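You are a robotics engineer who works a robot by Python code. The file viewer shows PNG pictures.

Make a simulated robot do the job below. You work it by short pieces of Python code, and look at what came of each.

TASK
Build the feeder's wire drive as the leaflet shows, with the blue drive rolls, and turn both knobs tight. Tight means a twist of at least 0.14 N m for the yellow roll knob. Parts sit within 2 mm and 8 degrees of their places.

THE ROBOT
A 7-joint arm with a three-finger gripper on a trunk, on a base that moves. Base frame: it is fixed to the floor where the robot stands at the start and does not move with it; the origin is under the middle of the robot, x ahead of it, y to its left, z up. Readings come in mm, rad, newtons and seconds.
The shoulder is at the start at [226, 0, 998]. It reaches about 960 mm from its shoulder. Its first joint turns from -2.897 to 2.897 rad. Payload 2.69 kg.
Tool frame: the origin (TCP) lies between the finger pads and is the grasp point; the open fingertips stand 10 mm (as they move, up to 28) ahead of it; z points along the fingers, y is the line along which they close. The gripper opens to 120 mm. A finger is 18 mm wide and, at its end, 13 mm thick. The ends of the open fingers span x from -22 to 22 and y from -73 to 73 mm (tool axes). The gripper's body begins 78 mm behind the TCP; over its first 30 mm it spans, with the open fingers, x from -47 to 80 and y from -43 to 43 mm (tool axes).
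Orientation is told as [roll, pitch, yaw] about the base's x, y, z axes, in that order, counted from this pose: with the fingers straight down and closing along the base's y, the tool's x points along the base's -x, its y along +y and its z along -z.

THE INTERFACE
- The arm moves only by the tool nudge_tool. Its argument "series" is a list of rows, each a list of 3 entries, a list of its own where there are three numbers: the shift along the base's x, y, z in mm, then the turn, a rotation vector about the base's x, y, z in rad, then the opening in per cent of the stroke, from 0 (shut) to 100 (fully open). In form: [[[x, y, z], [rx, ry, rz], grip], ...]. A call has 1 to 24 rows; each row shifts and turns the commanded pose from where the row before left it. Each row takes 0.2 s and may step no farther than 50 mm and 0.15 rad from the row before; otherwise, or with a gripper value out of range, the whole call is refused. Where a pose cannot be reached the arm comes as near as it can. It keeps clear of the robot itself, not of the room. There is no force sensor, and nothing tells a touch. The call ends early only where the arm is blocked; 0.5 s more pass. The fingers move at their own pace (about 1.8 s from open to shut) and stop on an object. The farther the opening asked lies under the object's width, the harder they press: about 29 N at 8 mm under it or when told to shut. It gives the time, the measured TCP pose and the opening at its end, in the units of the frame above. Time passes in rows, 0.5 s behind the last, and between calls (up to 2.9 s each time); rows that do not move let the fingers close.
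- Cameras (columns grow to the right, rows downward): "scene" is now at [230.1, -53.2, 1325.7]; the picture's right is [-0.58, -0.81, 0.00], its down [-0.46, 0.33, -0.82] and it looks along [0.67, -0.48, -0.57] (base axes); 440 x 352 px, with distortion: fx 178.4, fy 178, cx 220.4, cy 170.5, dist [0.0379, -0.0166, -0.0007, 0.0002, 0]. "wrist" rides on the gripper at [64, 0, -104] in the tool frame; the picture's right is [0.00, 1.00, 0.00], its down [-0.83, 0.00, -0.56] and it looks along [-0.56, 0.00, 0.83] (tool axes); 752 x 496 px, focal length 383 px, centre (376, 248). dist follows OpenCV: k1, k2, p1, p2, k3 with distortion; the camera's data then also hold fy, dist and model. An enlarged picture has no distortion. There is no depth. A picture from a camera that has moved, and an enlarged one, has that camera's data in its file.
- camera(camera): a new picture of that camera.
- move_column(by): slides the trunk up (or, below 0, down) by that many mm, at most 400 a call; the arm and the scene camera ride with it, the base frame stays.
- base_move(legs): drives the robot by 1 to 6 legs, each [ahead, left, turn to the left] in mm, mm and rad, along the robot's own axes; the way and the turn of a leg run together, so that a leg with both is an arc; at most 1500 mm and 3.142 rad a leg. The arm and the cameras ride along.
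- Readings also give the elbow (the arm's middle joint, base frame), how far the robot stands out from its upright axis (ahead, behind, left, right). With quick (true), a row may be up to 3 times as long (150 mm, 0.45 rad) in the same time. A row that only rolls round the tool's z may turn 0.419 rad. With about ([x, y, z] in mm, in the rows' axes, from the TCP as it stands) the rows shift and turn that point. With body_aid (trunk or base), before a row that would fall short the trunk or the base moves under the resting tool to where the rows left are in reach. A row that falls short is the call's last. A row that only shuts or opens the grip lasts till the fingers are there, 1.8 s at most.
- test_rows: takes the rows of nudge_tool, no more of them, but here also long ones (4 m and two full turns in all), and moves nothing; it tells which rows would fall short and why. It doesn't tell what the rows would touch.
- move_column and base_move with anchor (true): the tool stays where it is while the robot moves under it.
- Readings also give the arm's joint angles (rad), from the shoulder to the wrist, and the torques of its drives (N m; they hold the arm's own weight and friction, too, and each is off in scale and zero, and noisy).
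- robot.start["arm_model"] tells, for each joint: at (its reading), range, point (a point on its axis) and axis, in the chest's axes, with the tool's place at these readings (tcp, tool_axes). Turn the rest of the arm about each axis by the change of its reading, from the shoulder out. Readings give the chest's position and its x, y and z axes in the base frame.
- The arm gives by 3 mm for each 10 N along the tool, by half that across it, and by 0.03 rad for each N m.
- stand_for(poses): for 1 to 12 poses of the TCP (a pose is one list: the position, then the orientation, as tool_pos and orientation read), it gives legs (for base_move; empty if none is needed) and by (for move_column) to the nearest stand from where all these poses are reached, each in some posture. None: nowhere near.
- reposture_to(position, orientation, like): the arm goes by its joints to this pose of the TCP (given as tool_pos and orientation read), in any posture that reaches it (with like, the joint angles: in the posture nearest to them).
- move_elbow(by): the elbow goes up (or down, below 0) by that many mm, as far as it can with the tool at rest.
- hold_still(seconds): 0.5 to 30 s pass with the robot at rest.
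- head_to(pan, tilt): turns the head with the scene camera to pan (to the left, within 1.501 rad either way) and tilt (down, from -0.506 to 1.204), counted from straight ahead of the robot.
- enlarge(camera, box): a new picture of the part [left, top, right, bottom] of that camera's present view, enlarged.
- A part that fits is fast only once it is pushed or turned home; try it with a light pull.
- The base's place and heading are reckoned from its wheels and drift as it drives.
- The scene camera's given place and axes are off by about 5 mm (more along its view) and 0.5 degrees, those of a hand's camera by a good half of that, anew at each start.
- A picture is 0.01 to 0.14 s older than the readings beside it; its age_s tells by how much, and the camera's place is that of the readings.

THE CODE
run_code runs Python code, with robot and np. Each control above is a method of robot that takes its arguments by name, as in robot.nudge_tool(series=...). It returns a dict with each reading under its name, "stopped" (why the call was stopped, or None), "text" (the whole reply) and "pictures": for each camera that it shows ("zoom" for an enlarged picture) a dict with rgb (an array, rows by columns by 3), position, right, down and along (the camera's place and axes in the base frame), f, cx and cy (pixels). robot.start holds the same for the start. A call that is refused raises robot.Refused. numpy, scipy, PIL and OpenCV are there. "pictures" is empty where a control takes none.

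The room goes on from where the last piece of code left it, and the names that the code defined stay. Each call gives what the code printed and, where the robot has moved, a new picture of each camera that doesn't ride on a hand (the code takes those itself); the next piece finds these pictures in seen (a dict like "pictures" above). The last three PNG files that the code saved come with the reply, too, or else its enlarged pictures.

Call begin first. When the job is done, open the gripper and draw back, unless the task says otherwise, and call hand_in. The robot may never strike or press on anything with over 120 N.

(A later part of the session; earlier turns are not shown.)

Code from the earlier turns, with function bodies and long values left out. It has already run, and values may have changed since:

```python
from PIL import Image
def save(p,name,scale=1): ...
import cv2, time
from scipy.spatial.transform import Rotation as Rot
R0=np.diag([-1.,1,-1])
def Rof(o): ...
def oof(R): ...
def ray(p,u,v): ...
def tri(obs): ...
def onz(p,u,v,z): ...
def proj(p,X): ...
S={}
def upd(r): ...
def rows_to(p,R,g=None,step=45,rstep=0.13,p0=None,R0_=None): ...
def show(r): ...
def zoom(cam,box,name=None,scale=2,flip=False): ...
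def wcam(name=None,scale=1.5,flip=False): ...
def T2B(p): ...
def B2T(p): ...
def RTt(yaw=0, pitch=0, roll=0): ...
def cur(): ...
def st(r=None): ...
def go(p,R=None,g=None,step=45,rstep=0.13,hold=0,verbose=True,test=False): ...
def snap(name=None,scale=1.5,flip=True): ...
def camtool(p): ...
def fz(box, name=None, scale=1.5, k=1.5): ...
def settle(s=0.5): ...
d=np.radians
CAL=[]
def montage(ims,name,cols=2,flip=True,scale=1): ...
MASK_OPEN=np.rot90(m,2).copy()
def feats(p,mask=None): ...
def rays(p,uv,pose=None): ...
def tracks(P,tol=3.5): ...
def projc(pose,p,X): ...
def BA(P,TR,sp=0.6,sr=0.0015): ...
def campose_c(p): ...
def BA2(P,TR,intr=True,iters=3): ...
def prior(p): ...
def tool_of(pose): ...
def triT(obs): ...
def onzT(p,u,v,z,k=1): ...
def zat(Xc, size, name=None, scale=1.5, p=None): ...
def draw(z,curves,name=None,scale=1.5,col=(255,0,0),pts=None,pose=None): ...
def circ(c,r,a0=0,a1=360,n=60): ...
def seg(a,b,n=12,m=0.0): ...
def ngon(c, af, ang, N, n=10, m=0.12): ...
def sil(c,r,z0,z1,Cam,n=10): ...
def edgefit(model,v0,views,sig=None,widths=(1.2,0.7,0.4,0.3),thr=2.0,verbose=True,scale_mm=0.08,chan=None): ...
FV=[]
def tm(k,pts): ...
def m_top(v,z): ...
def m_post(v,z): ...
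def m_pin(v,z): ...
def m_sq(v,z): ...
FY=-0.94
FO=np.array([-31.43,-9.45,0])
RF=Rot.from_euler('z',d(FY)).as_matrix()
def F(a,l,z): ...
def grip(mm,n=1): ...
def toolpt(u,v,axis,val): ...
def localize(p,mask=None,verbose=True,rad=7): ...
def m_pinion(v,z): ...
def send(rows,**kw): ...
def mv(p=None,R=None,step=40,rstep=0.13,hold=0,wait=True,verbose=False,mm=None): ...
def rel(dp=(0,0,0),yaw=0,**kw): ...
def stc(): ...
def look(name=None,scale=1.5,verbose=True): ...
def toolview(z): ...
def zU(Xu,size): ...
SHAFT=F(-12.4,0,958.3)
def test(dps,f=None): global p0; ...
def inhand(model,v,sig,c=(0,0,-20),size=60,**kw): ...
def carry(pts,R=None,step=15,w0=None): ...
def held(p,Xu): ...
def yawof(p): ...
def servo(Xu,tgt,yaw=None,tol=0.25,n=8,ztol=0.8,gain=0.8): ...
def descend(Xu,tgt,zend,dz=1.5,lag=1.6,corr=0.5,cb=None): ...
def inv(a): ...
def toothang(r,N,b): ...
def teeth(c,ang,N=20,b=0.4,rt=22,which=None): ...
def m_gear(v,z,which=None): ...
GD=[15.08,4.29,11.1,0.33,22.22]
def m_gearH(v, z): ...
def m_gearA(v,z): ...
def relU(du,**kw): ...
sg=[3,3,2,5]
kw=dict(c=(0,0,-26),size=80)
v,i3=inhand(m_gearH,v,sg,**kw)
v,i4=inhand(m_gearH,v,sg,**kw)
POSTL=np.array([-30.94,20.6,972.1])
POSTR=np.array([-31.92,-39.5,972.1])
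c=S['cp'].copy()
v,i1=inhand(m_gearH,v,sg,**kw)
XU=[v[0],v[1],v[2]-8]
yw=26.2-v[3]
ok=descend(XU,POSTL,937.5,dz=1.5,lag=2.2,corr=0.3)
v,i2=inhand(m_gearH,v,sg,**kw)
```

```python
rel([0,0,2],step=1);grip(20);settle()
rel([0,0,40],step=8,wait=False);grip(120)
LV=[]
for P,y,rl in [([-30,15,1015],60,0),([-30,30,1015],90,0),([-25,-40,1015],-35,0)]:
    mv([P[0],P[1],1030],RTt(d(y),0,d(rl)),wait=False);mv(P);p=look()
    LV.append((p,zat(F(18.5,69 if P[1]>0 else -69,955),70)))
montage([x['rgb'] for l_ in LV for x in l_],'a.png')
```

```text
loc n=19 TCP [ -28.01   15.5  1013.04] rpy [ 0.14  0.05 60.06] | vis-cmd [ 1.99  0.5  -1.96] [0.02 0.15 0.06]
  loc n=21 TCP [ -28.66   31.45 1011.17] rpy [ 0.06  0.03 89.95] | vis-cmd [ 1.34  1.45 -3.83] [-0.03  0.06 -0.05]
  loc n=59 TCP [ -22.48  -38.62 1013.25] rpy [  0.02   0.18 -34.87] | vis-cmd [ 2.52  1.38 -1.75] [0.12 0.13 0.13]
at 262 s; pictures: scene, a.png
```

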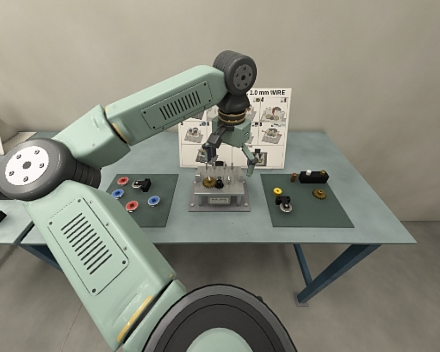

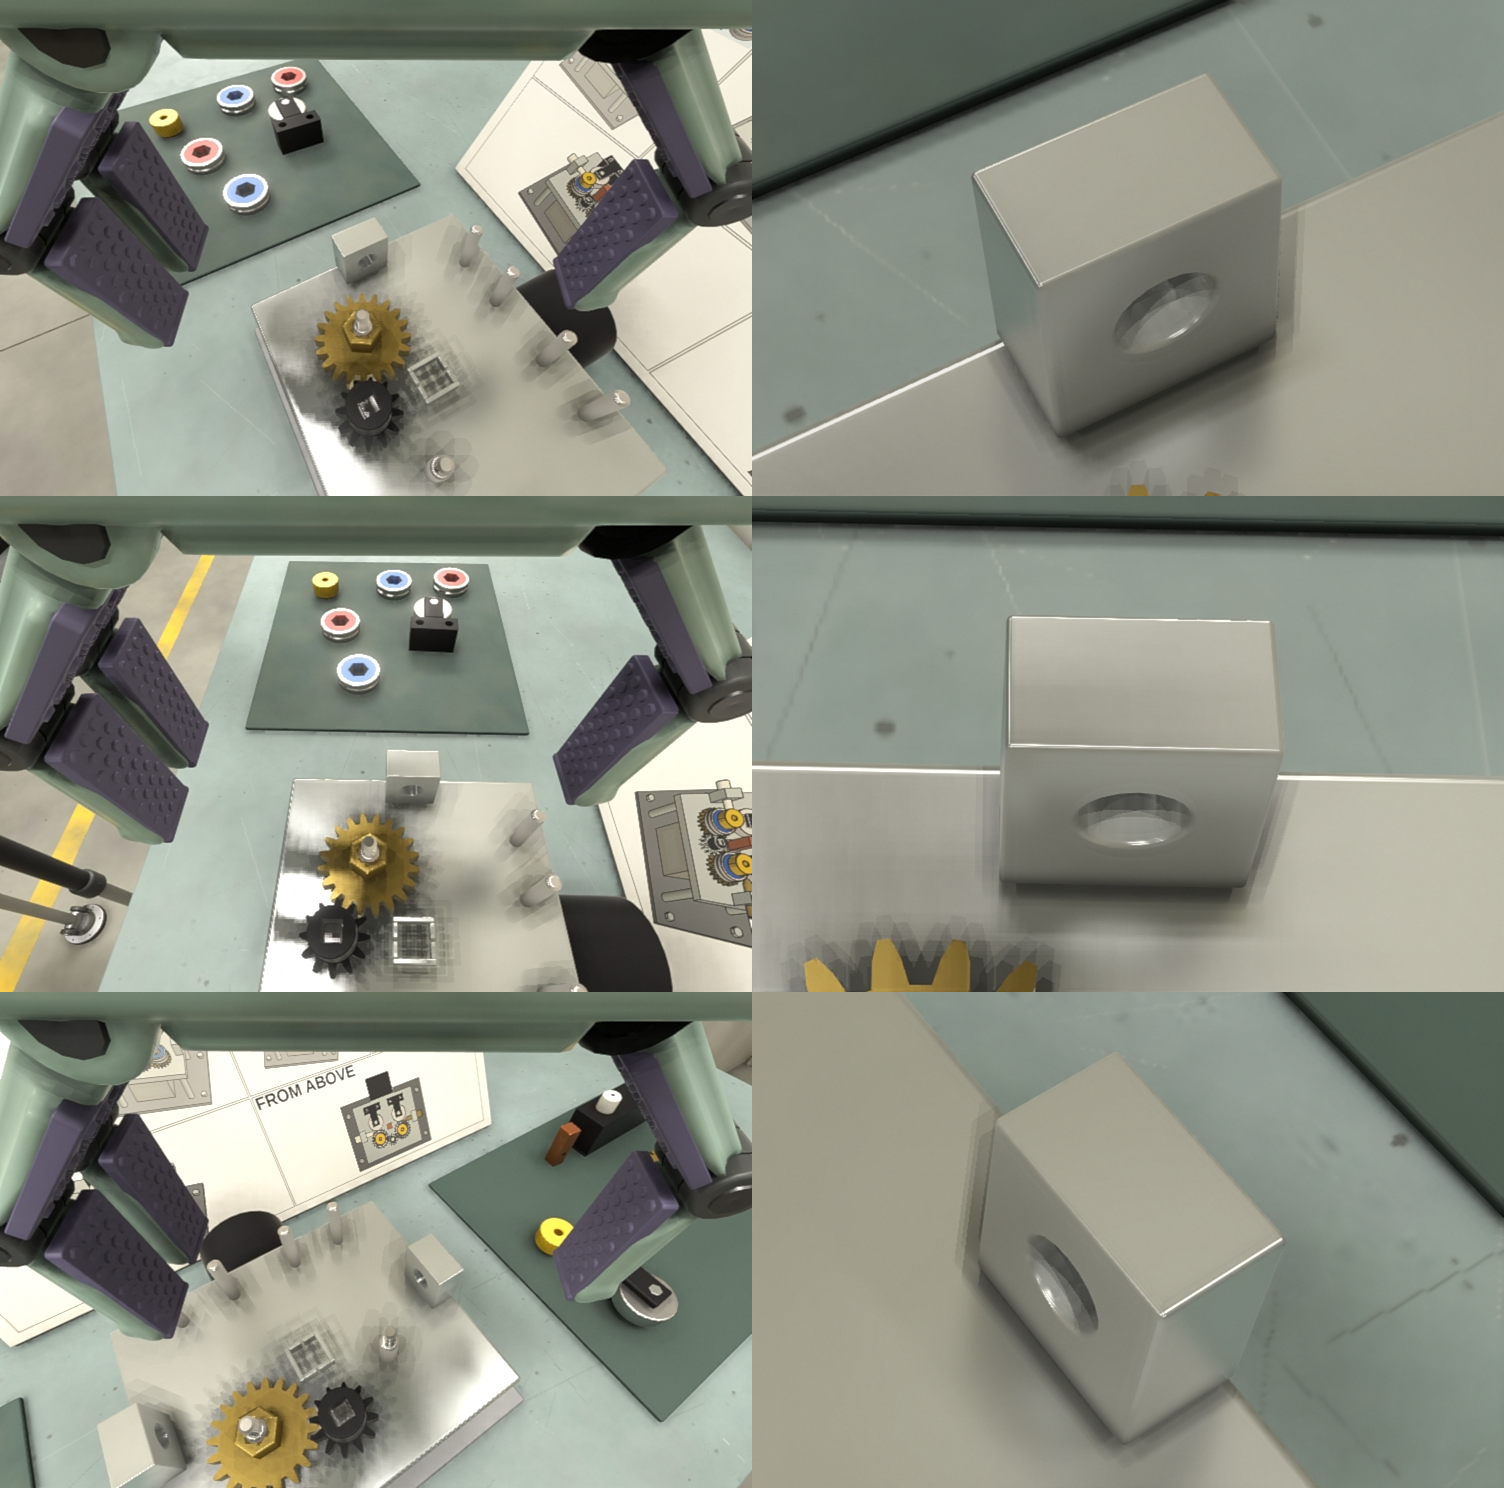

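```python
def toF(x): return RF.T@(np.array(x)-FO)
print(toF(triT([(LV[0][1],975-752,175),(LV[1][1],1009-752,617-496)])[0]),toF(triT([(LV[0][1],1280-752,178),(LV[1][1],1281-752,750-496)])[0]),toF(triT([(LV[0][1],1042-752,288),(LV[1][1],1008-752,746-496)])[0]))
def rectF(a0,a1,l0,l1,z,n=12,m=0.08):
    V=[F(a0,l0,z),F(a1,l0,z),F(a1,l1,z),F(a0,l1,z)];return [seg(V[k-1],V[k],n,m) for k in range(4)]
def m_lug(v,z): return rectF(v[0],v[1],v[2],v[3],v[4])
VW=[f[0] for f in FV]+[l_[0] for l_ in LV]+CAL[:14]
lugL=edgefit(m_lug,[5.5,31.5,60,75,968],[LV[0][1],LV[1][1]]+[FV[0][0],FV[3][0],LV[2][0],CAL[0],CAL[1],CAL[2]],thr=1,widths=(2,1.2,0.8,0.5))
lugR=edgefit(m_lug,[5.5,31.5,-75,-60,968],[LV[2][1]]+[FV[0][0],FV[3][0],CAL[0],CAL[1],CAL[3],CAL[12],CAL[13]],thr=1,widths=(2,1.2,0.8,0.5))
def m_plate(v,z): return rectF(v[0],v[1],v[2],v[3],v[4],30)
pl=edgefit(m_plate,[-40,83,-75,75,940.1],VW,thr=2,widths=(2,1.2,0.8,0.5))
montage([draw(z,m_lug(lugL,z)+m_lug(lugR,z)+m_plate(pl,z),None,1) for z in [LV[0][1],LV[2][1],FV[0][0],LV[0][0]]],'a.png',flip=False)
```

```text
[  7.113  75.665 966.093] [ 30.707  62.448 966.051] [  7.119  62.303 965.977]
  fit [  6.55  30.34  61.37  75.04 967.41] inl 260/384 med 0.097 sd [0.04 0.05 0.04 0.04 0.07]
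  fit [  6.24  30.17 -74.87 -61.06 967.24] inl 250/384 med 0.100 sd [0.05 0.06 0.04 0.03 0.07]
  fit [-40.49  82.52 -74.58  74.77 939.55] inl 646/2520 med 0.234 sd [0.02 0.04 0.04 0.03 0.05]
at 262 s; pictures: a.png
```

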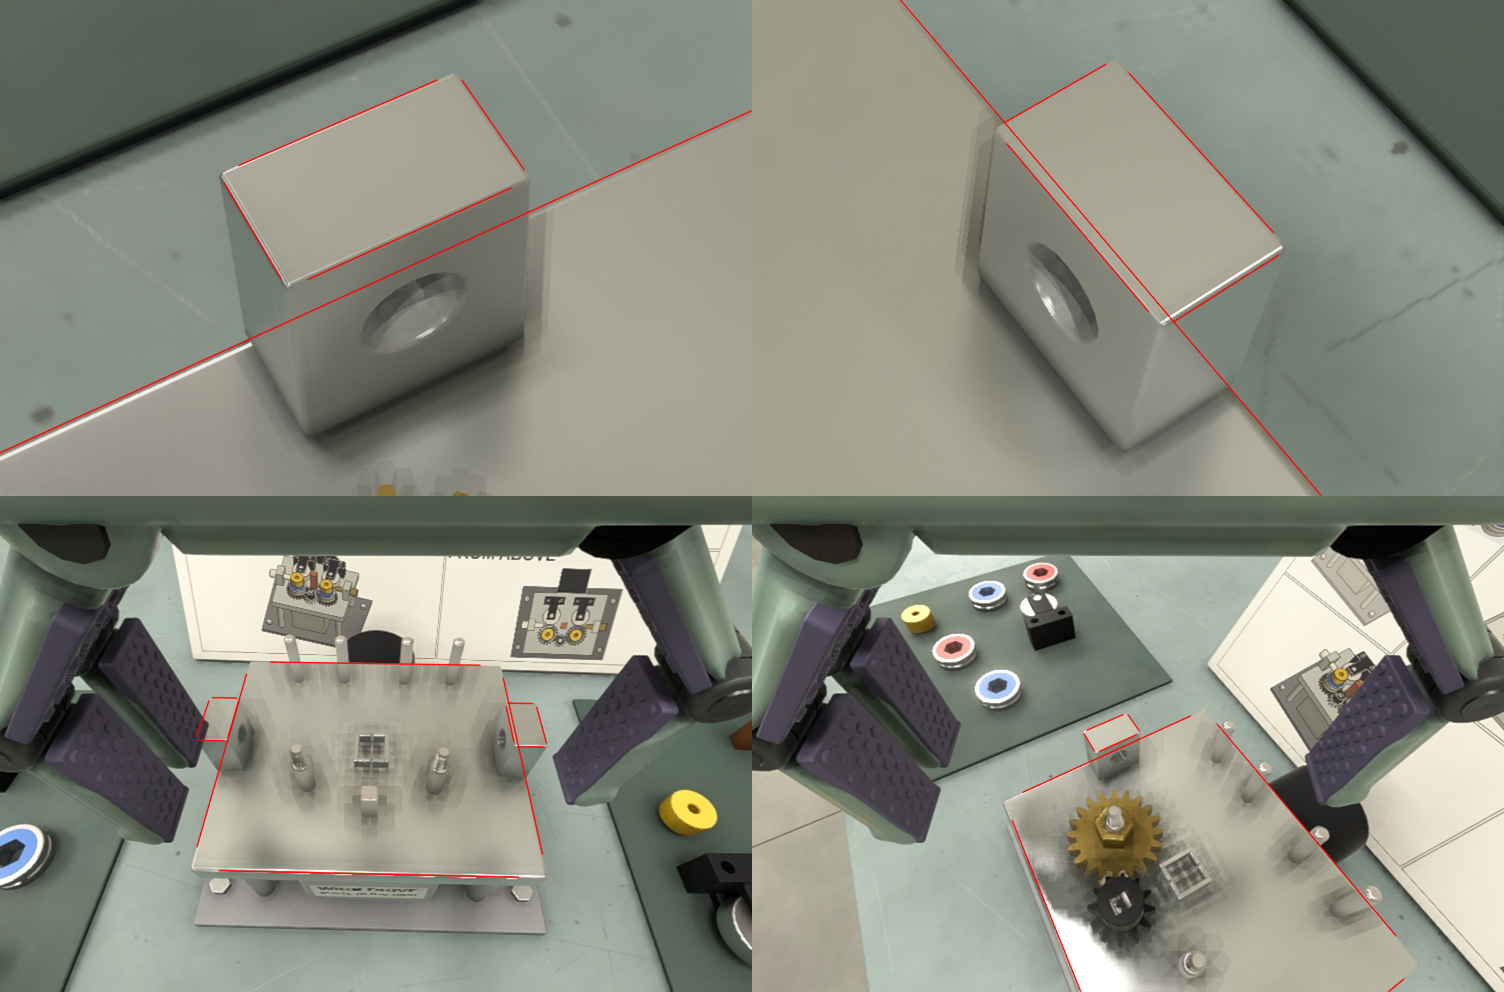

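```python
mv([-25,-20,1030],RTt(d(FY)),wait=False);mv([-42,8,1010]);p=look()
z=zat(F(0,22,948),100)
def m_gearS(v,z): return teeth(v[:3],v[3],20,GD[3],22.08,lambda a:not(-150<a<-75))+[circ([v[0],v[1],v[2]+11],4.27,90,270,30)]
gL=edgefit(m_gearS,[*POSTL[:2],948.1,8.2],[z],sig=[.5,.5,1,5],thr=1,widths=(0.8,0.5,0.3))
def m_pinS(v,z): return teeth(v[:3],v[3],12,0.33,14.05,lambda a:abs(a)>85)+ngon([v[0],v[1],v[2]+14],7.8,v[3],4)
pS=edgefit(m_pinS,[*SHAFT[:2],948.1,FY],[z],sig=[.5,.5,1,5],thr=1,widths=(0.8,0.5,0.3))
draw(z,m_gearS(gL,z)+m_pinS(pS,z),'a.png',1.5)
G2=np.array([-21.8,-354.5,870.7])
mv([-40,-30,1030],wait=False);mv([-22,-354,1010],RTt(d(6.5)),wait=False,mm=28);mv([G2[0],G2[1]-1,950],step=30,wait=False);mv([G2[0],G2[1]-1,915],step=15,verbose=True)
p=look();z=zat(G2,85);v=edgefit(m_gearH,[*G2,6.5],[z],sig=[3,3,1,5],thr=1,widths=(1.5,1.2,0.8,0.5,0.3))
draw(z,m_gearH(v,z),'b.png',1)
e=v[:3]-held(p,[0,-0.3,-27.9]);print(e)
```

```text
loc n=104 TCP [ -40.97   10.36 1009.67] rpy [ 0.01  0.08 -0.92] | vis-cmd [ 1.03  2.36 -0.33] [0.01 0.08 0.02]
  fit [-31.15  20.57 948.01   8.69] inl 199/206 med 0.045 sd [0.09 0.03 0.21 0.07]
  fit [-44.02  -8.92 947.75  -1.33] inl 102/117 med 0.064 sd [0.14 0.06 0.42 0.22]
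t=269.9 cmd [ -21.8 -355.5  915. ] [0.  0.  6.5] read-cmd [ 2.6  2.2 -0.9] [-0.   0.1  0. ] w 27.7 q6,7 [1.576, 1.531] tq7 0.03
  loc n=0 TCP [ -19.32 -353.89  913.99] rpy [-0.06  0.13  6.59] | vis-cmd [ 2.48  1.61 -1.01] [-0.07  0.12  0.09]
  fit [ -21.34 -354.16  871.95    6.68] inl 110/126 med 0.027 sd [0.11 0.03 0.27 0.11]
[ -1.998   0.065 -14.14 ]
at 270 s; pictures: scene, a.png, b.png
```

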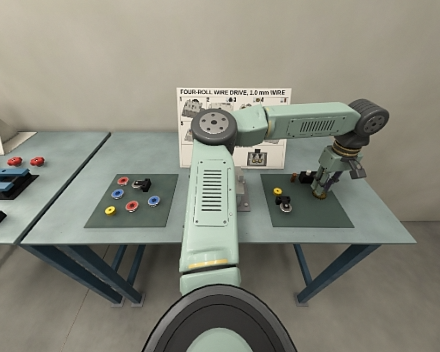

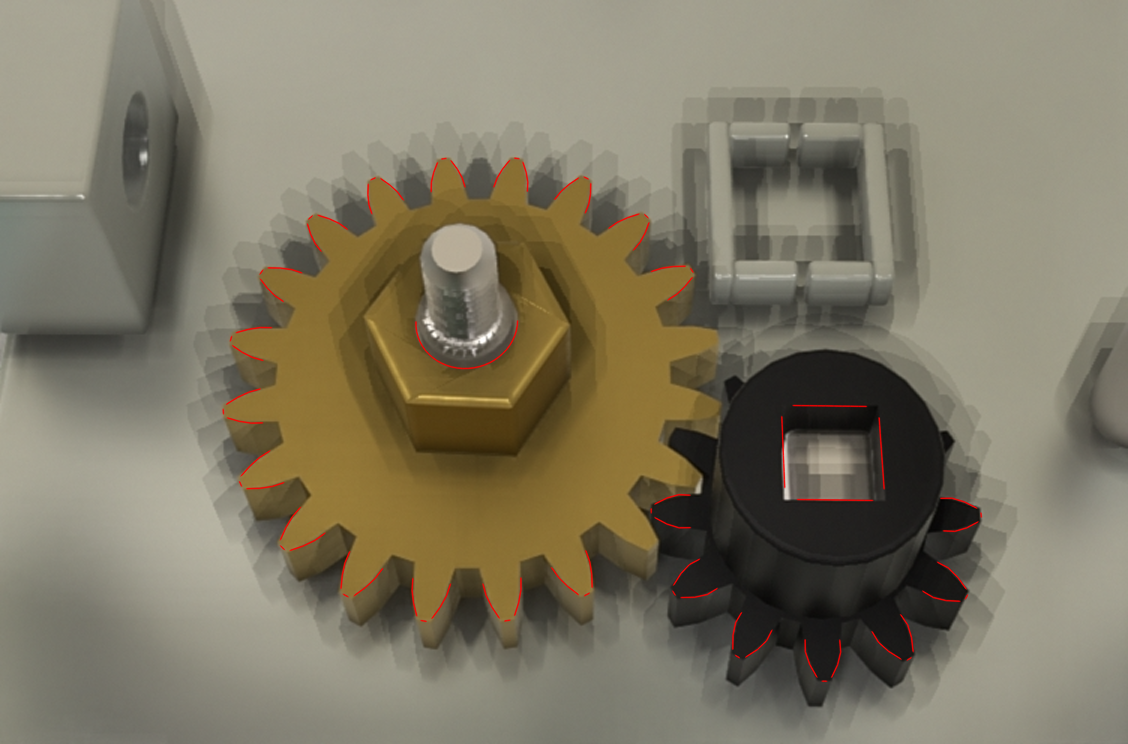

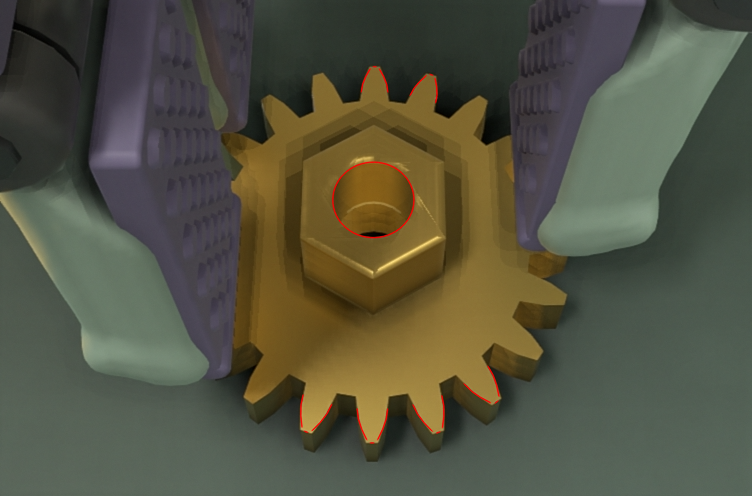

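```python
rel(e+[0,0,1.2],step=6,verbose=True)
v,i1=inhand(m_gearH,[0,-0.3,-29,0],sg,**kw)
if abs(v[0])>0.8 or abs(v[1]+0.3)>1 or v[2]<-30:
    relU([v[0],v[1]+0.3,v[2]+29.1]);v,i1=inhand(m_gearH,[0,-0.3,-29,0],sg,**kw)
grip(11);settle();grip(7);settle();stc()
v,i2=inhand(m_gearH,v,sg,**kw)
rel([0,0,5],step=1.5,verbose=True);v,i3=inhand(m_gearH,v,sg,**kw)
settle(2);rel([0,0,5],step=5,verbose=True);v,i4=inhand(m_gearH,v,sg,**kw)
montage([i1,i4],'a.png',flip=False)
```

```text
t=271.3 cmd [ -23.8  -355.44  902.06] [0.  0.  6.5] read-cmd [ 1.8  3.3 -2. ] [-0.   0.1  0. ] w 27.7 q6,7 [1.557, 1.518] tq7 -0.02
  fit [  0.22  -1.21 -28.7    0.08] inl 114/126 med 0.025 sd [0.12 0.03 0.27 0.12]
t=273.9 cmd [ -23.8  -355.44  902.06] [0.  0.  6.5] read-cmd [ 1.8  2.8 -2.4] [-0.   0.1  0. ] w 15.1 q6,7 [1.557, 1.518] tq7 0.03
  fit [  0.14  -0.59 -28.21   0.02] inl 110/126 med 0.026 sd [0.12 0.03 0.26 0.12]
t=275.5 cmd [ -23.8  -355.44  907.06] [0.  0.  6.5] read-cmd [ 0.8  1.4 -3.7] [-0.   0.1  0. ] w 15.1 q6,7 [1.562, 1.518] tq7 0.06
  fit [  0.14  -0.6  -28.23   0.04] inl 109/126 med 0.024 sd [0.12 0.03 0.26 0.12]
t=278.6 cmd [ -23.8  -355.44  912.06] [0.  0.  6.5] read-cmd [ 2.   2.9 -4. ] [-0.   0.1  0. ] w 15.1 q6,7 [1.569, 1.524] tq7 0.04
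  fit [  0.16  -0.6  -28.25   0.02] inl 110/126 med 0.027 sd [0.12 0.03 0.26 0.13]
at 279 s; pictures: scene, a.png
```

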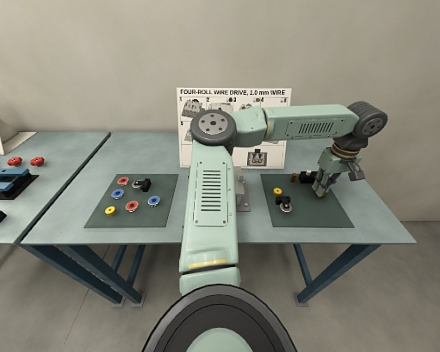

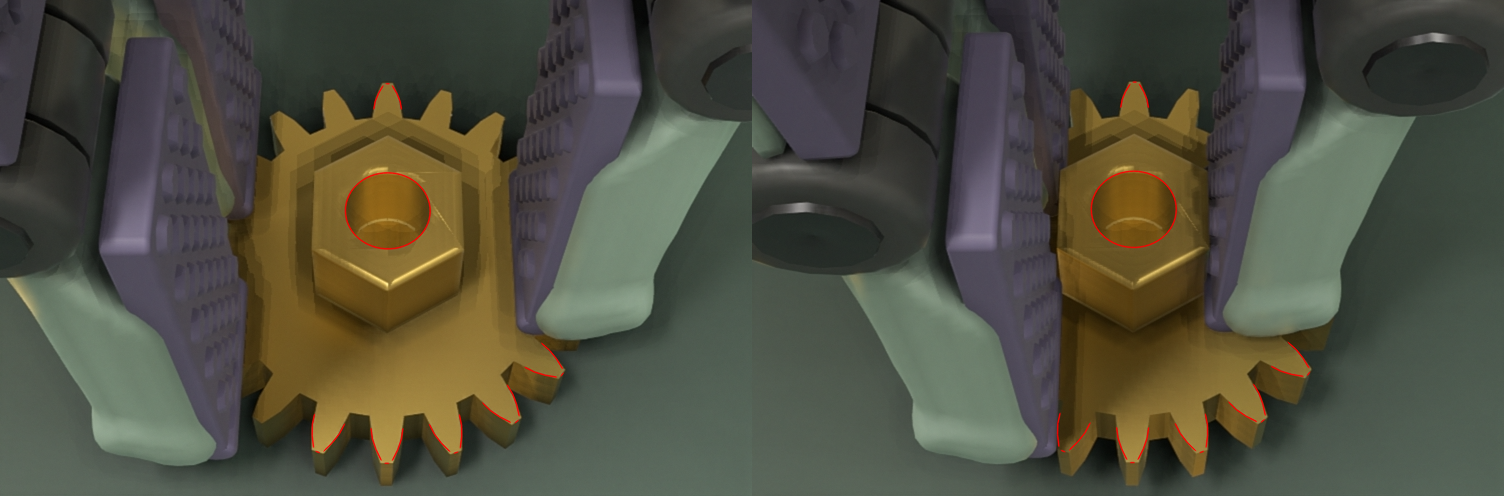

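```python
GD=[15.0,4.27,11.0,0.33,22.08]
v,i4=inhand(m_gearH,v,sg,**kw)
c=S['cp'].copy()
carry([[c[0],c[1],965],[-30,-290,1028]])
carry([[-32,-150,1028]],RTt(d(80)));carry([[POSTR[0],POSTR[1],1028]],RTt(d(152.2)));stc()
carry([[POSTR[0],POSTR[1],1017]])
v,i1=inhand(m_gearH,v,sg,**kw)
p=look()
def m_ref(z): return m_gearS(gL,z)+m_pinS(pS,z)+m_lug(lugL,z)+m_lug(lugR,z)+m_plate(pl,z)
draw(p,m_ref(p),'a.png',2);print(draw.__name__)
```

```text
fit [ -0.2   -0.6  -27.46  -0.01] inl 120/126 med 0.030 sd [0.12 0.03 0.26 0.13]
t=290.5 cmd [ -31.92  -39.5  1028.  ] [  0.    0.  152.2] read-cmd [ 3.7  2.3 -4. ] [ 0.  -0.2 -0.3] w 15.1 q6,7 [1.716, -0.571] tq7 0.08
  fit [ -0.15  -0.57 -27.58   0.1 ] inl 107/126 med 0.049 sd [0.12 0.04 0.27 0.14]
  loc n=0 TCP [ -29.03  -37.6  1014.46] rpy [ -0.07   0.16 151.9 ] | vis-cmd [ 2.89  1.9  -2.54] [-0.01 -0.17 -0.3 ]
draw
at 291 s; pictures: scene, a.png
```

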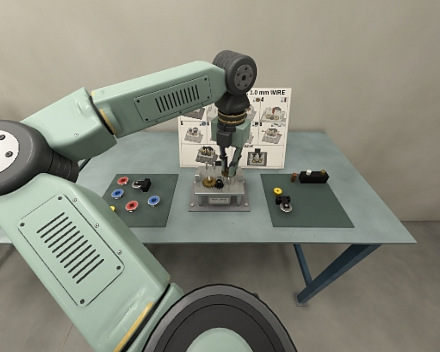

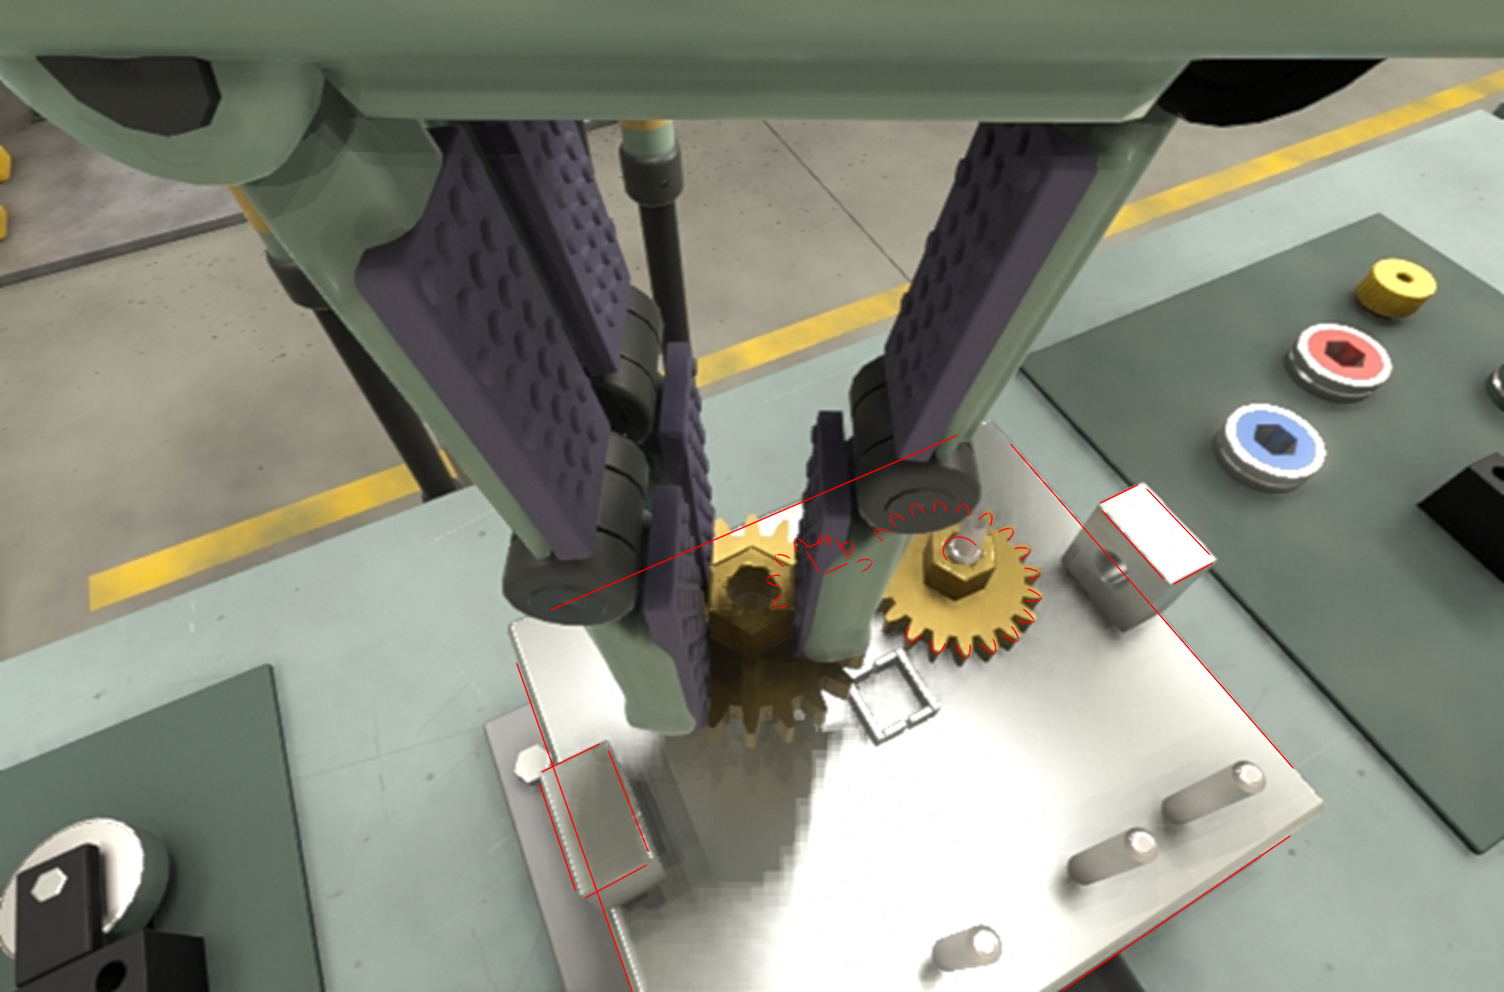

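```python
def gmask(w,extra=0):
    m=np.full((496,752),255,np.uint8);s=(w-15)/2
    Lp=[(0,0,0),(0,92,0),(110,98,0),(175,200,2.2),(245,295,3.6),(290,320,3.4),(310,372,3),(364,372,3),(364,168,2.8),(335,140,2.8),(295,58,1.8),(295,0,0)]
    Rp=[(480,0,0),(482,58,2),(420,180,3),(398,203,3),(392,338,2.8),(440,338,2.8),(460,272,3),(498,252,3.4),(492,215,3.4),(595,64,1.2),(752,70,0),(752,0,0)]
    cv2.fillPoly(m,[np.array([(x-k*s,y) for x,y,k in Lp],np.int32)],0);cv2.fillPoly(m,[np.array([(x+k*s,y) for x,y,k in Rp],np.int32)],0);m[:64]=0
    if extra: cv2.circle(m,(376,315),int(extra),0,-1)
    return np.rot90(m,2).copy()
PINS=[F(67.5,l_,971.75) for l_ in(43,17,-17,-43)]
REF={'gL':True,'gR':False,'pins':True}
def ref_curves(Cam):
    cs=[];z={'pose':(Cam,None)}
    cs+=m_lug(lugL,z)+m_lug(lugR,z)
    cs+=[seg(F(pl[0],pl[2]+4,pl[4]),F(pl[0],pl[3]-4,pl[4]),24),seg(F(pl[1],pl[2]+4,pl[4]),F(pl[1],pl[3]-4,pl[4]),24)]
    for l_ in pl[2:4]: cs+=[seg(F(-36,l_,pl[4]),F(-8,l_,pl[4]),8),seg(F(45,l_,pl[4]),F(78,l_,pl[4]),8)]
    if REF['pins']:
        for q in PINS: cs+=sil(q,3,946,968,Cam,8)
    if REF['gL']: cs+=teeth(gL[:3],gL[3],20,0.33,22.08,lambda a:not(-150<a<-75))
    if REF['gR']: cs+=teeth(gR[:3],gR[3],20,0.33,22.08,lambda a:not(75<a<150))
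    return cs
def edge_loc(p,extra=0,zooms=(),verbose=False):
    C0,Rc0=p['pose'];m=gmask(S['w'],extra);cs=[]
    for c in ref_curves(C0):
        uv=projc(p['pose'],p,c).astype(int);ok=(uv[:,0]>2)&(uv[:,0]<749)&(uv[:,1]>2)&(uv[:,1]<493)
        ok[ok]=m[uv[ok,1],uv[ok,0]]>0
        if ok.sum()>=2 and (len(c)>4 or ok.all()): cs.append(c[ok])
    def mod(v,z):
        Rv=Rot.from_rotvec(v[3:]/200).as_matrix();return [(c-C0-v[:3])@Rv+C0 for c in cs]
    views=[p]+[zat(c,s,p=p) for c,s in zooms]
    sp=0.6 if p['loc']<8 else 0.3
    v=edgefit(mod,np.zeros(6),views,sig=[sp]*3+[0.2]*3,widths=(1.5,0.9,0.6,0.4),thr=2,verbose=verbose,scale_mm=0.15)
    p['pose']=(C0+v[:3],Rot.from_rotvec(v[3:]/200).as_matrix()@Rc0);p['vp'],p['vR']=tool_of(p['pose']);p['ecs']=cs;p['edv']=v
    return p
EL={'on':False,'extra':0,'zooms':()}
def look(name=None,scale=1.5,verbose=True):
    p=snap(name,scale); localize(p,MASK_OPEN if S['w']>115 else gmask(S['w']),False); S['last']=p; p['cp'],p['cR']=S['cp'].copy(),S['cR'].copy()
    if EL['on']: edge_loc(p,EL['extra'],EL['zooms'])
    if verbose: print('  loc n=%d'%p['loc'],'TCP',p['vp'].round(2),'rpy',np.degrees(oof(p['vR'])).round(2),'| vis-cmd',(p['vp']-S['cp']).round(2),np.degrees(Rot.from_matrix(p['vR']@S['cR'].T).as_rotvec()).round(2),'edge',p.get('edv',np.zeros(3))[:3].round(2))
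    return p
EL.update(on=True,extra=60,zooms=[(gL[:3],80)])
p=look();p=look()
im=draw(p,p['ecs'],None,2);mm=cv2.resize(np.rot90(gmask(S['w'],60),2).copy(),None,fx=2,fy=2);im=im.copy();im[mm==0]//=2;Image.fromarray(im).save('a.png')
```

```text
loc n=0 TCP [ -28.74  -38.29 1014.01] rpy [ -0.12   0.22 151.95] | vis-cmd [ 3.18  1.21 -2.99] [ 0.01 -0.25 -0.25] edge [ 0.18 -0.67 -0.39]
  loc n=2 TCP [ -28.75  -38.28 1014.01] rpy [ -0.12   0.22 151.94] | vis-cmd [ 3.17  1.22 -2.99] [ 0.01 -0.25 -0.26] edge [ 0.17 -0.68 -0.39]
at 291 s; pictures: a.png
```

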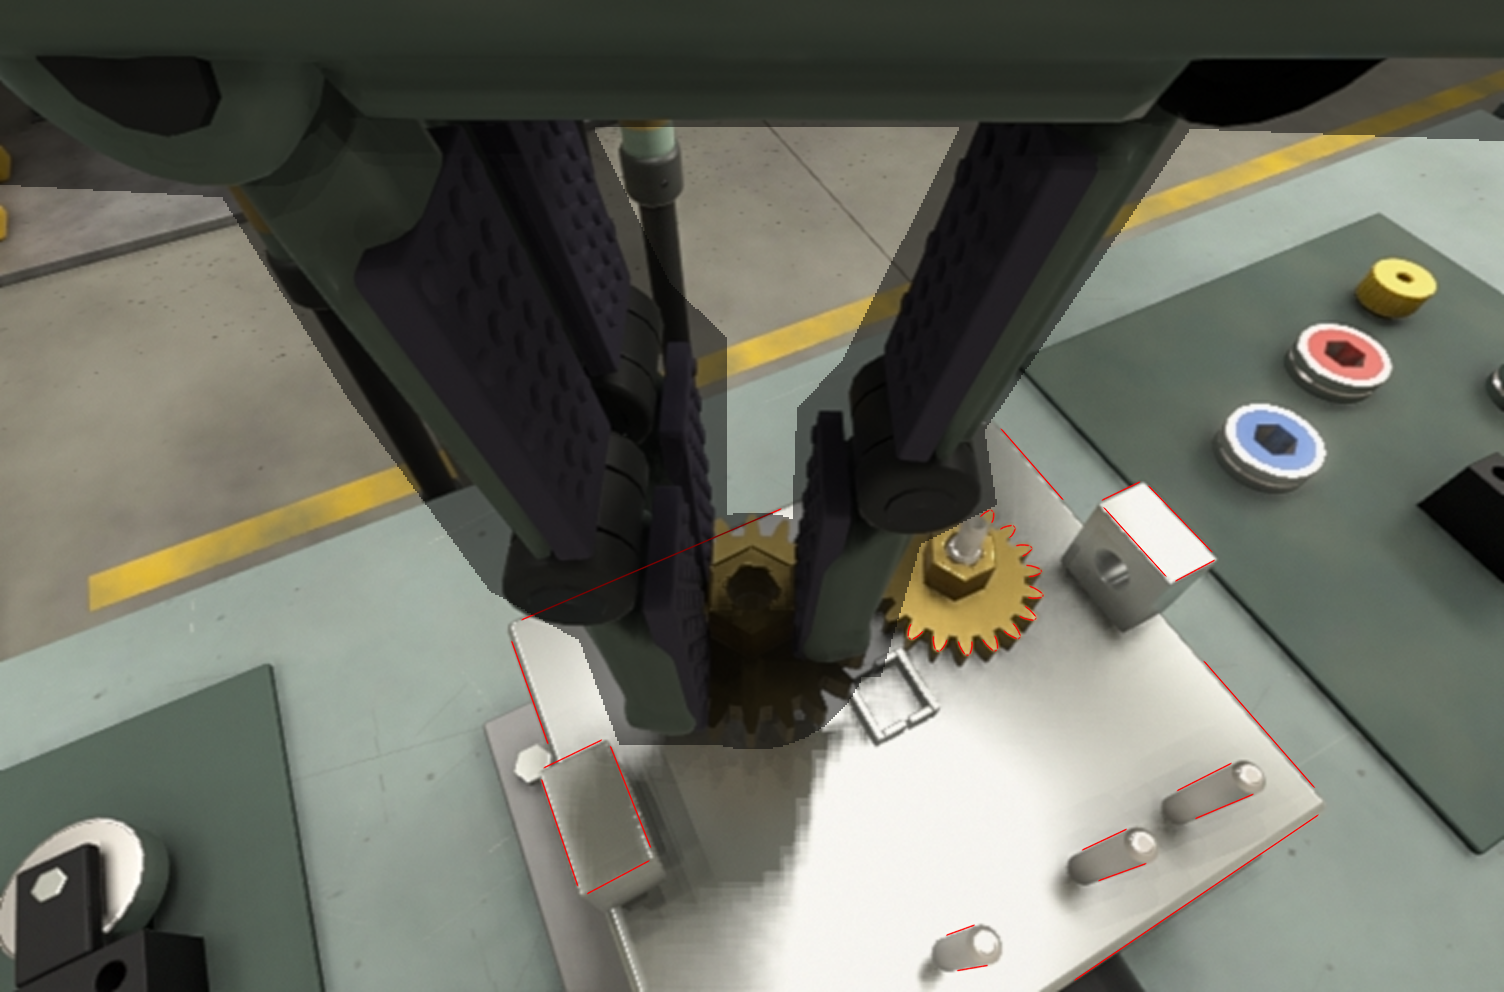

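```python
XU=[v[0],v[1],v[2]-8];yw=134.2-v[3]
rel([-3,-1,0],yaw=-17.8,rstep=0.08)
servo(XU,[POSTR[0],POSTR[1],974.5],yw,tol=0.4)
ok=descend(XU,POSTR,963.5,dz=3)
servo(XU,[POSTR[0],POSTR[1],963],yw,tol=0.25,n=5)
ok=ok and descend(XU,POSTR,951,dz=2)
v,i2=inhand(m_gearH,v,sg,**kw);Image.fromarray(i2).save('a.png');save(S['last'],'b.png')
```

```text
servo 0 err [-0.41 -1.1  -4.29] yaw err -0.67 n 3
   servo 1 err [-0.33  0.31 -0.05] yaw err 0.08 n 3
   z 974.53 exy [-0.33  0.3 ] lag 0.00 rpy [ -0.11   0.32 134.02] w 15.1 n 3 
   z 971.10 exy [ 0.   -0.49] lag -0.43 rpy [ -0.12   0.35 134.03] w 15.1 n 2 
   z 967.63 exy [-0.21  0.87] lag -0.90 rpy [ -0.02   0.36 134.04] w 15.1 n 0 
   z 964.10 exy [0.6  0.78] lag -1.43 rpy [ -0.08   0.3  133.97] w 15.1 n 0 
   z 962.31 exy [-0.51 -0.38] lag -1.19 rpy [ -0.12   0.3  133.94] w 15.1 n 3 
   servo 0 err [-0.51 -0.39  0.7 ] yaw err 0.16 n 3
   servo 1 err [ 0.42 -0.4   0.07] yaw err 0.11 n 2
   servo 2 err [-0.61  0.57  0.32] yaw err 0.14 n 2
   servo 3 err [ 0.29 -0.41 -0.34] yaw err 0.09 n 2
   servo 4 err [ 0.18  0.66 -0.05] yaw err 0.09 n 0
   z 963.06 exy [0.19 0.67] lag 0.00 rpy [ -0.07   0.27 134.  ] w 15.1 n 2 
   z 961.28 exy [ 0.05 -0.36] lag 0.22 rpy [ -0.1    0.27 134.04] w 15.1 n 2 
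   z 958.69 exy [0.07 0.29] lag -0.37 rpy [ -0.19   0.2  134.02] w 15.1 n 2 
   z 956.46 exy [0.23 0.1 ] lag -0.60 rpy [ -0.15   0.25 133.94] w 15.1 n 1 
   z 954.56 exy [0.14 0.11] lag -0.50 rpy [ -0.13   0.29 133.98] w 15.1 n 2 
   z 953.11 exy [0.15 0.1 ] lag 0.05 rpy [ -0.33   0.17 134.01] w 15.1 n 4 
   z 951.15 exy [0.13 0.13] lag 0.09 rpy [ -0.11   0.3  133.98] w 15.1 n 2 
  fit [ -0.13  -0.6  -27.62   0.02] inl 108/126 med 0.058 sd [0.12 0.04 0.28 0.14]
at 312 s; pictures: scene, a.png, b.png
```

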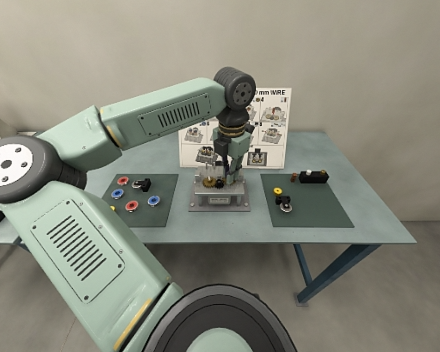

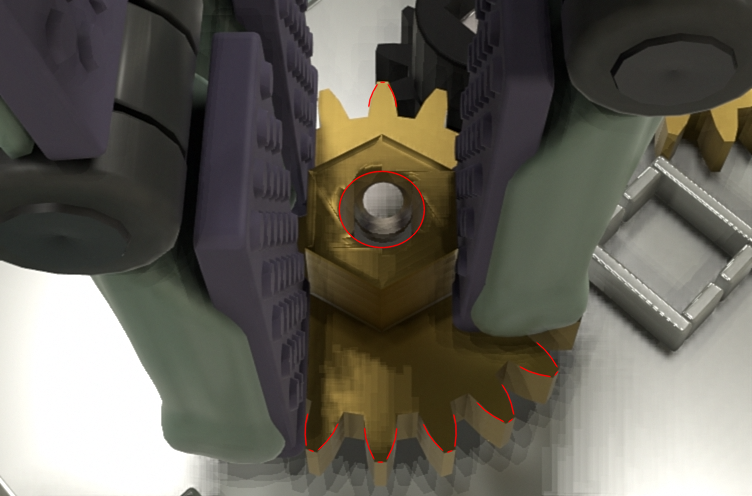

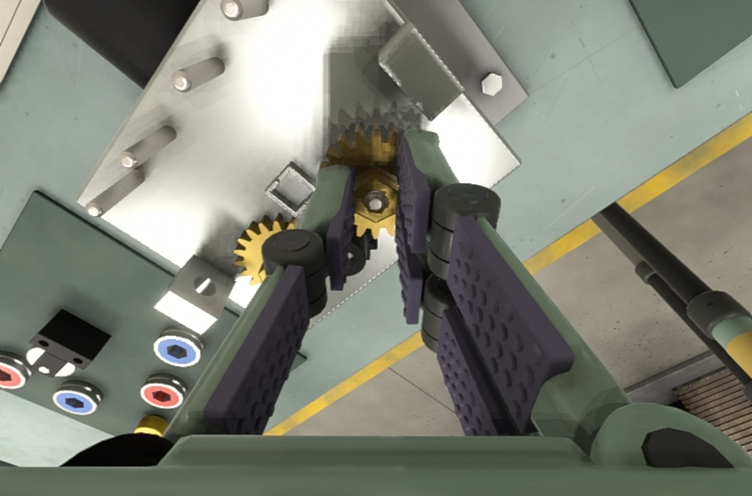

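```python
ok=descend(XU,POSTR,938.2,dz=1.5,lag=2.0,corr=0.3)
v,i2=inhand(m_gearH,v,sg,**kw)
zb=held(S['last'],[v[0],v[1],v[2]-8])[2];print(zb)
if zb<941:
    rel([0,0,1.8],step=1);grip(20);settle()
    rel([0,0,42],step=8,wait=False);grip(60)
    EL.update(on=False,extra=0,zooms=())
    mv([-32,-25,1030],RTt(d(FY)),wait=False);grip(120);mv([-42,-20,1012]);p=look()
    z=zat(F(0,0,948),130)
    def m_gearSR(v,z): return teeth(v[:3],v[3],20,GD[3],22.08,lambda a:not(75<a<150))+[circ([v[0],v[1],v[2]+11],4.27,90,270,30)]
    gR=edgefit(m_gearSR,[*POSTR[:2],948.1,8.2],[z],sig=[.5,.5,1,5],thr=1,widths=(0.8,0.5,0.3))
    gL=edgefit(m_gearS,gL,[z],sig=[.5,.5,1,5],thr=1,widths=(0.8,0.5,0.3))
    draw(z,m_gearS(gL,z)+m_gearSR(gR,z),'a.png',1.5)
```

```text
z 951.15 exy [0.14 0.12] lag 0.00 rpy [ -0.11   0.3  133.97] w 15.1 n 0 
   z 949.43 exy [0.16 0.13] lag -0.22 rpy [ -0.12   0.32 133.96] w 15.1 n 3 
   z 948.02 exy [0.11 0.06] lag -0.13 rpy [ -0.13   0.28 133.95] w 15.1 n 2 
   z 946.26 exy [0.03 0.06] lag -0.39 rpy [ -0.08   0.31 134.  ] w 15.1 n 2 
   z 944.54 exy [-0.07  0.02] lag -0.61 rpy [ -0.16   0.27 134.01] w 15.1 n 2 
   z 943.11 exy [-0.04 -0.03] lag -0.54 rpy [ -0.13   0.23 133.98] w 15.1 n 0 
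   z 941.27 exy [-0.01 -0.03] lag -0.88 rpy [ -0.13   0.35 133.93] w 15.1 n 2 
   z 939.96 exy [-0.02 -0.04] lag -0.69 rpy [ -0.07   0.32 133.96] w 15.1 n 0 
   z 939.85 exy [ 0.58 -0.05] lag 0.69 rpy [ -0.04   0.25 133.94] w 15.1 n 0 
   z 939.86 exy [ 0.57 -0.03] lag 1.66 rpy [ -0.04   0.3  133.94] w 15.1 n 0 
  fit [ -0.26  -0.58 -27.11   0.05] inl 99/126 med 0.063 sd [0.13 0.04 0.3  0.14]
940.3390215100997
  loc n=104 TCP [ -38.13  -17.03 1007.66] rpy [-0.14  0.17 -1.01] | vis-cmd [ 3.87  2.97 -4.34] [-0.14  0.17 -0.07] edge [0. 0. 0.]
  fit [-31.66 -39.64 947.98   8.07] inl 183/206 med 0.063 sd [0.09 0.04 0.21 0.07]
  fit [-31.07  20.7  948.02   8.68] inl 187/206 med 0.048 sd [0.09 0.06 0.21 0.08]
at 333 s; pictures: scene, a.png
```

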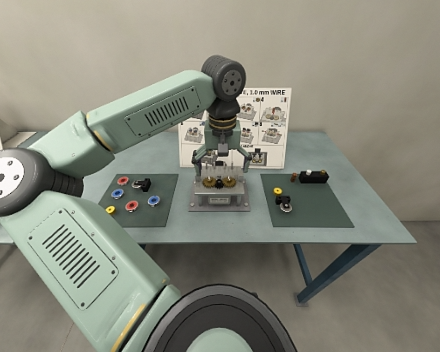

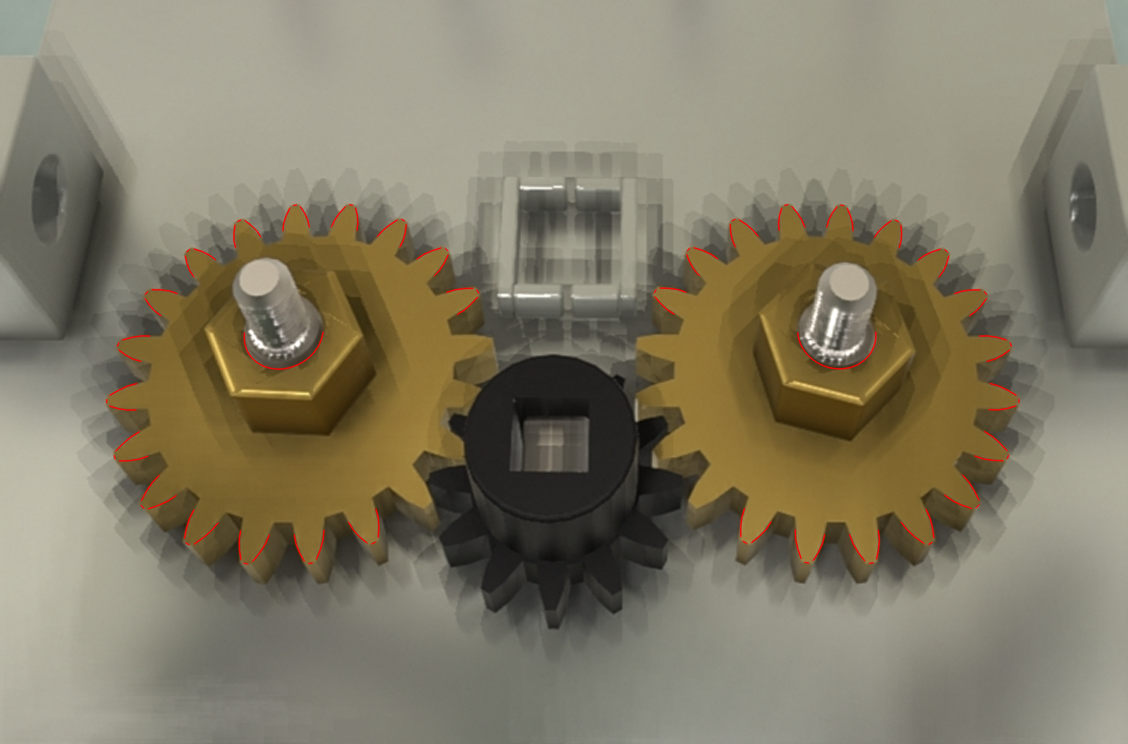

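```python
def anchor():
    p=S['last'];S['cp']=p['vp'].copy();S['cR']=p['vR'].copy()
anchor();REF['gR']=True
CU=np.array([45.3,-283.8,903])
mv([-40,-60,1030],wait=False);mv([0,-284,1000],wait=False);grip(80)
CV=[]
for P,y,pt in [([0,-284,950],0,0),([30,-270,960],-40,0),([40,-300,965],75,0),([35,-284,965],150,0)]:
    mv([P[0],P[1],975],RTt(d(y),d(pt)),wait=False);mv(P);p=look();CV.append(zat(CU-[0,0,20],65))
montage([z['rgb'] for z in CV],'a.png')
```

```text
loc n=1 TCP [  -0.15 -286.58  950.86] rpy [ 0.   -0.28  0.01] | vis-cmd [-0.15 -2.58  0.86] [ 0.   -0.28  0.01] edge [0. 0. 0.]
  loc n=1 TCP [  28.72 -269.64  959.83] rpy [  0.11   0.09 -40.03] | vis-cmd [-1.28  0.36 -0.17] [ 0.14 -0.   -0.03] edge [0. 0. 0.]
  loc n=5 TCP [  40.   -301.93  964.23] rpy [ 0.17 -0.09 74.91] | vis-cmd [ 0.   -1.93 -0.77] [ 0.13  0.14 -0.09] edge [0. 0. 0.]
  loc n=0 TCP [  35.47 -285.28  965.02] rpy [  0.09   0.1  150.06] | vis-cmd [ 0.47 -1.28  0.02] [-0.12 -0.04  0.06] edge [0. 0. 0.]
at 350 s; pictures: scene, a.png
```

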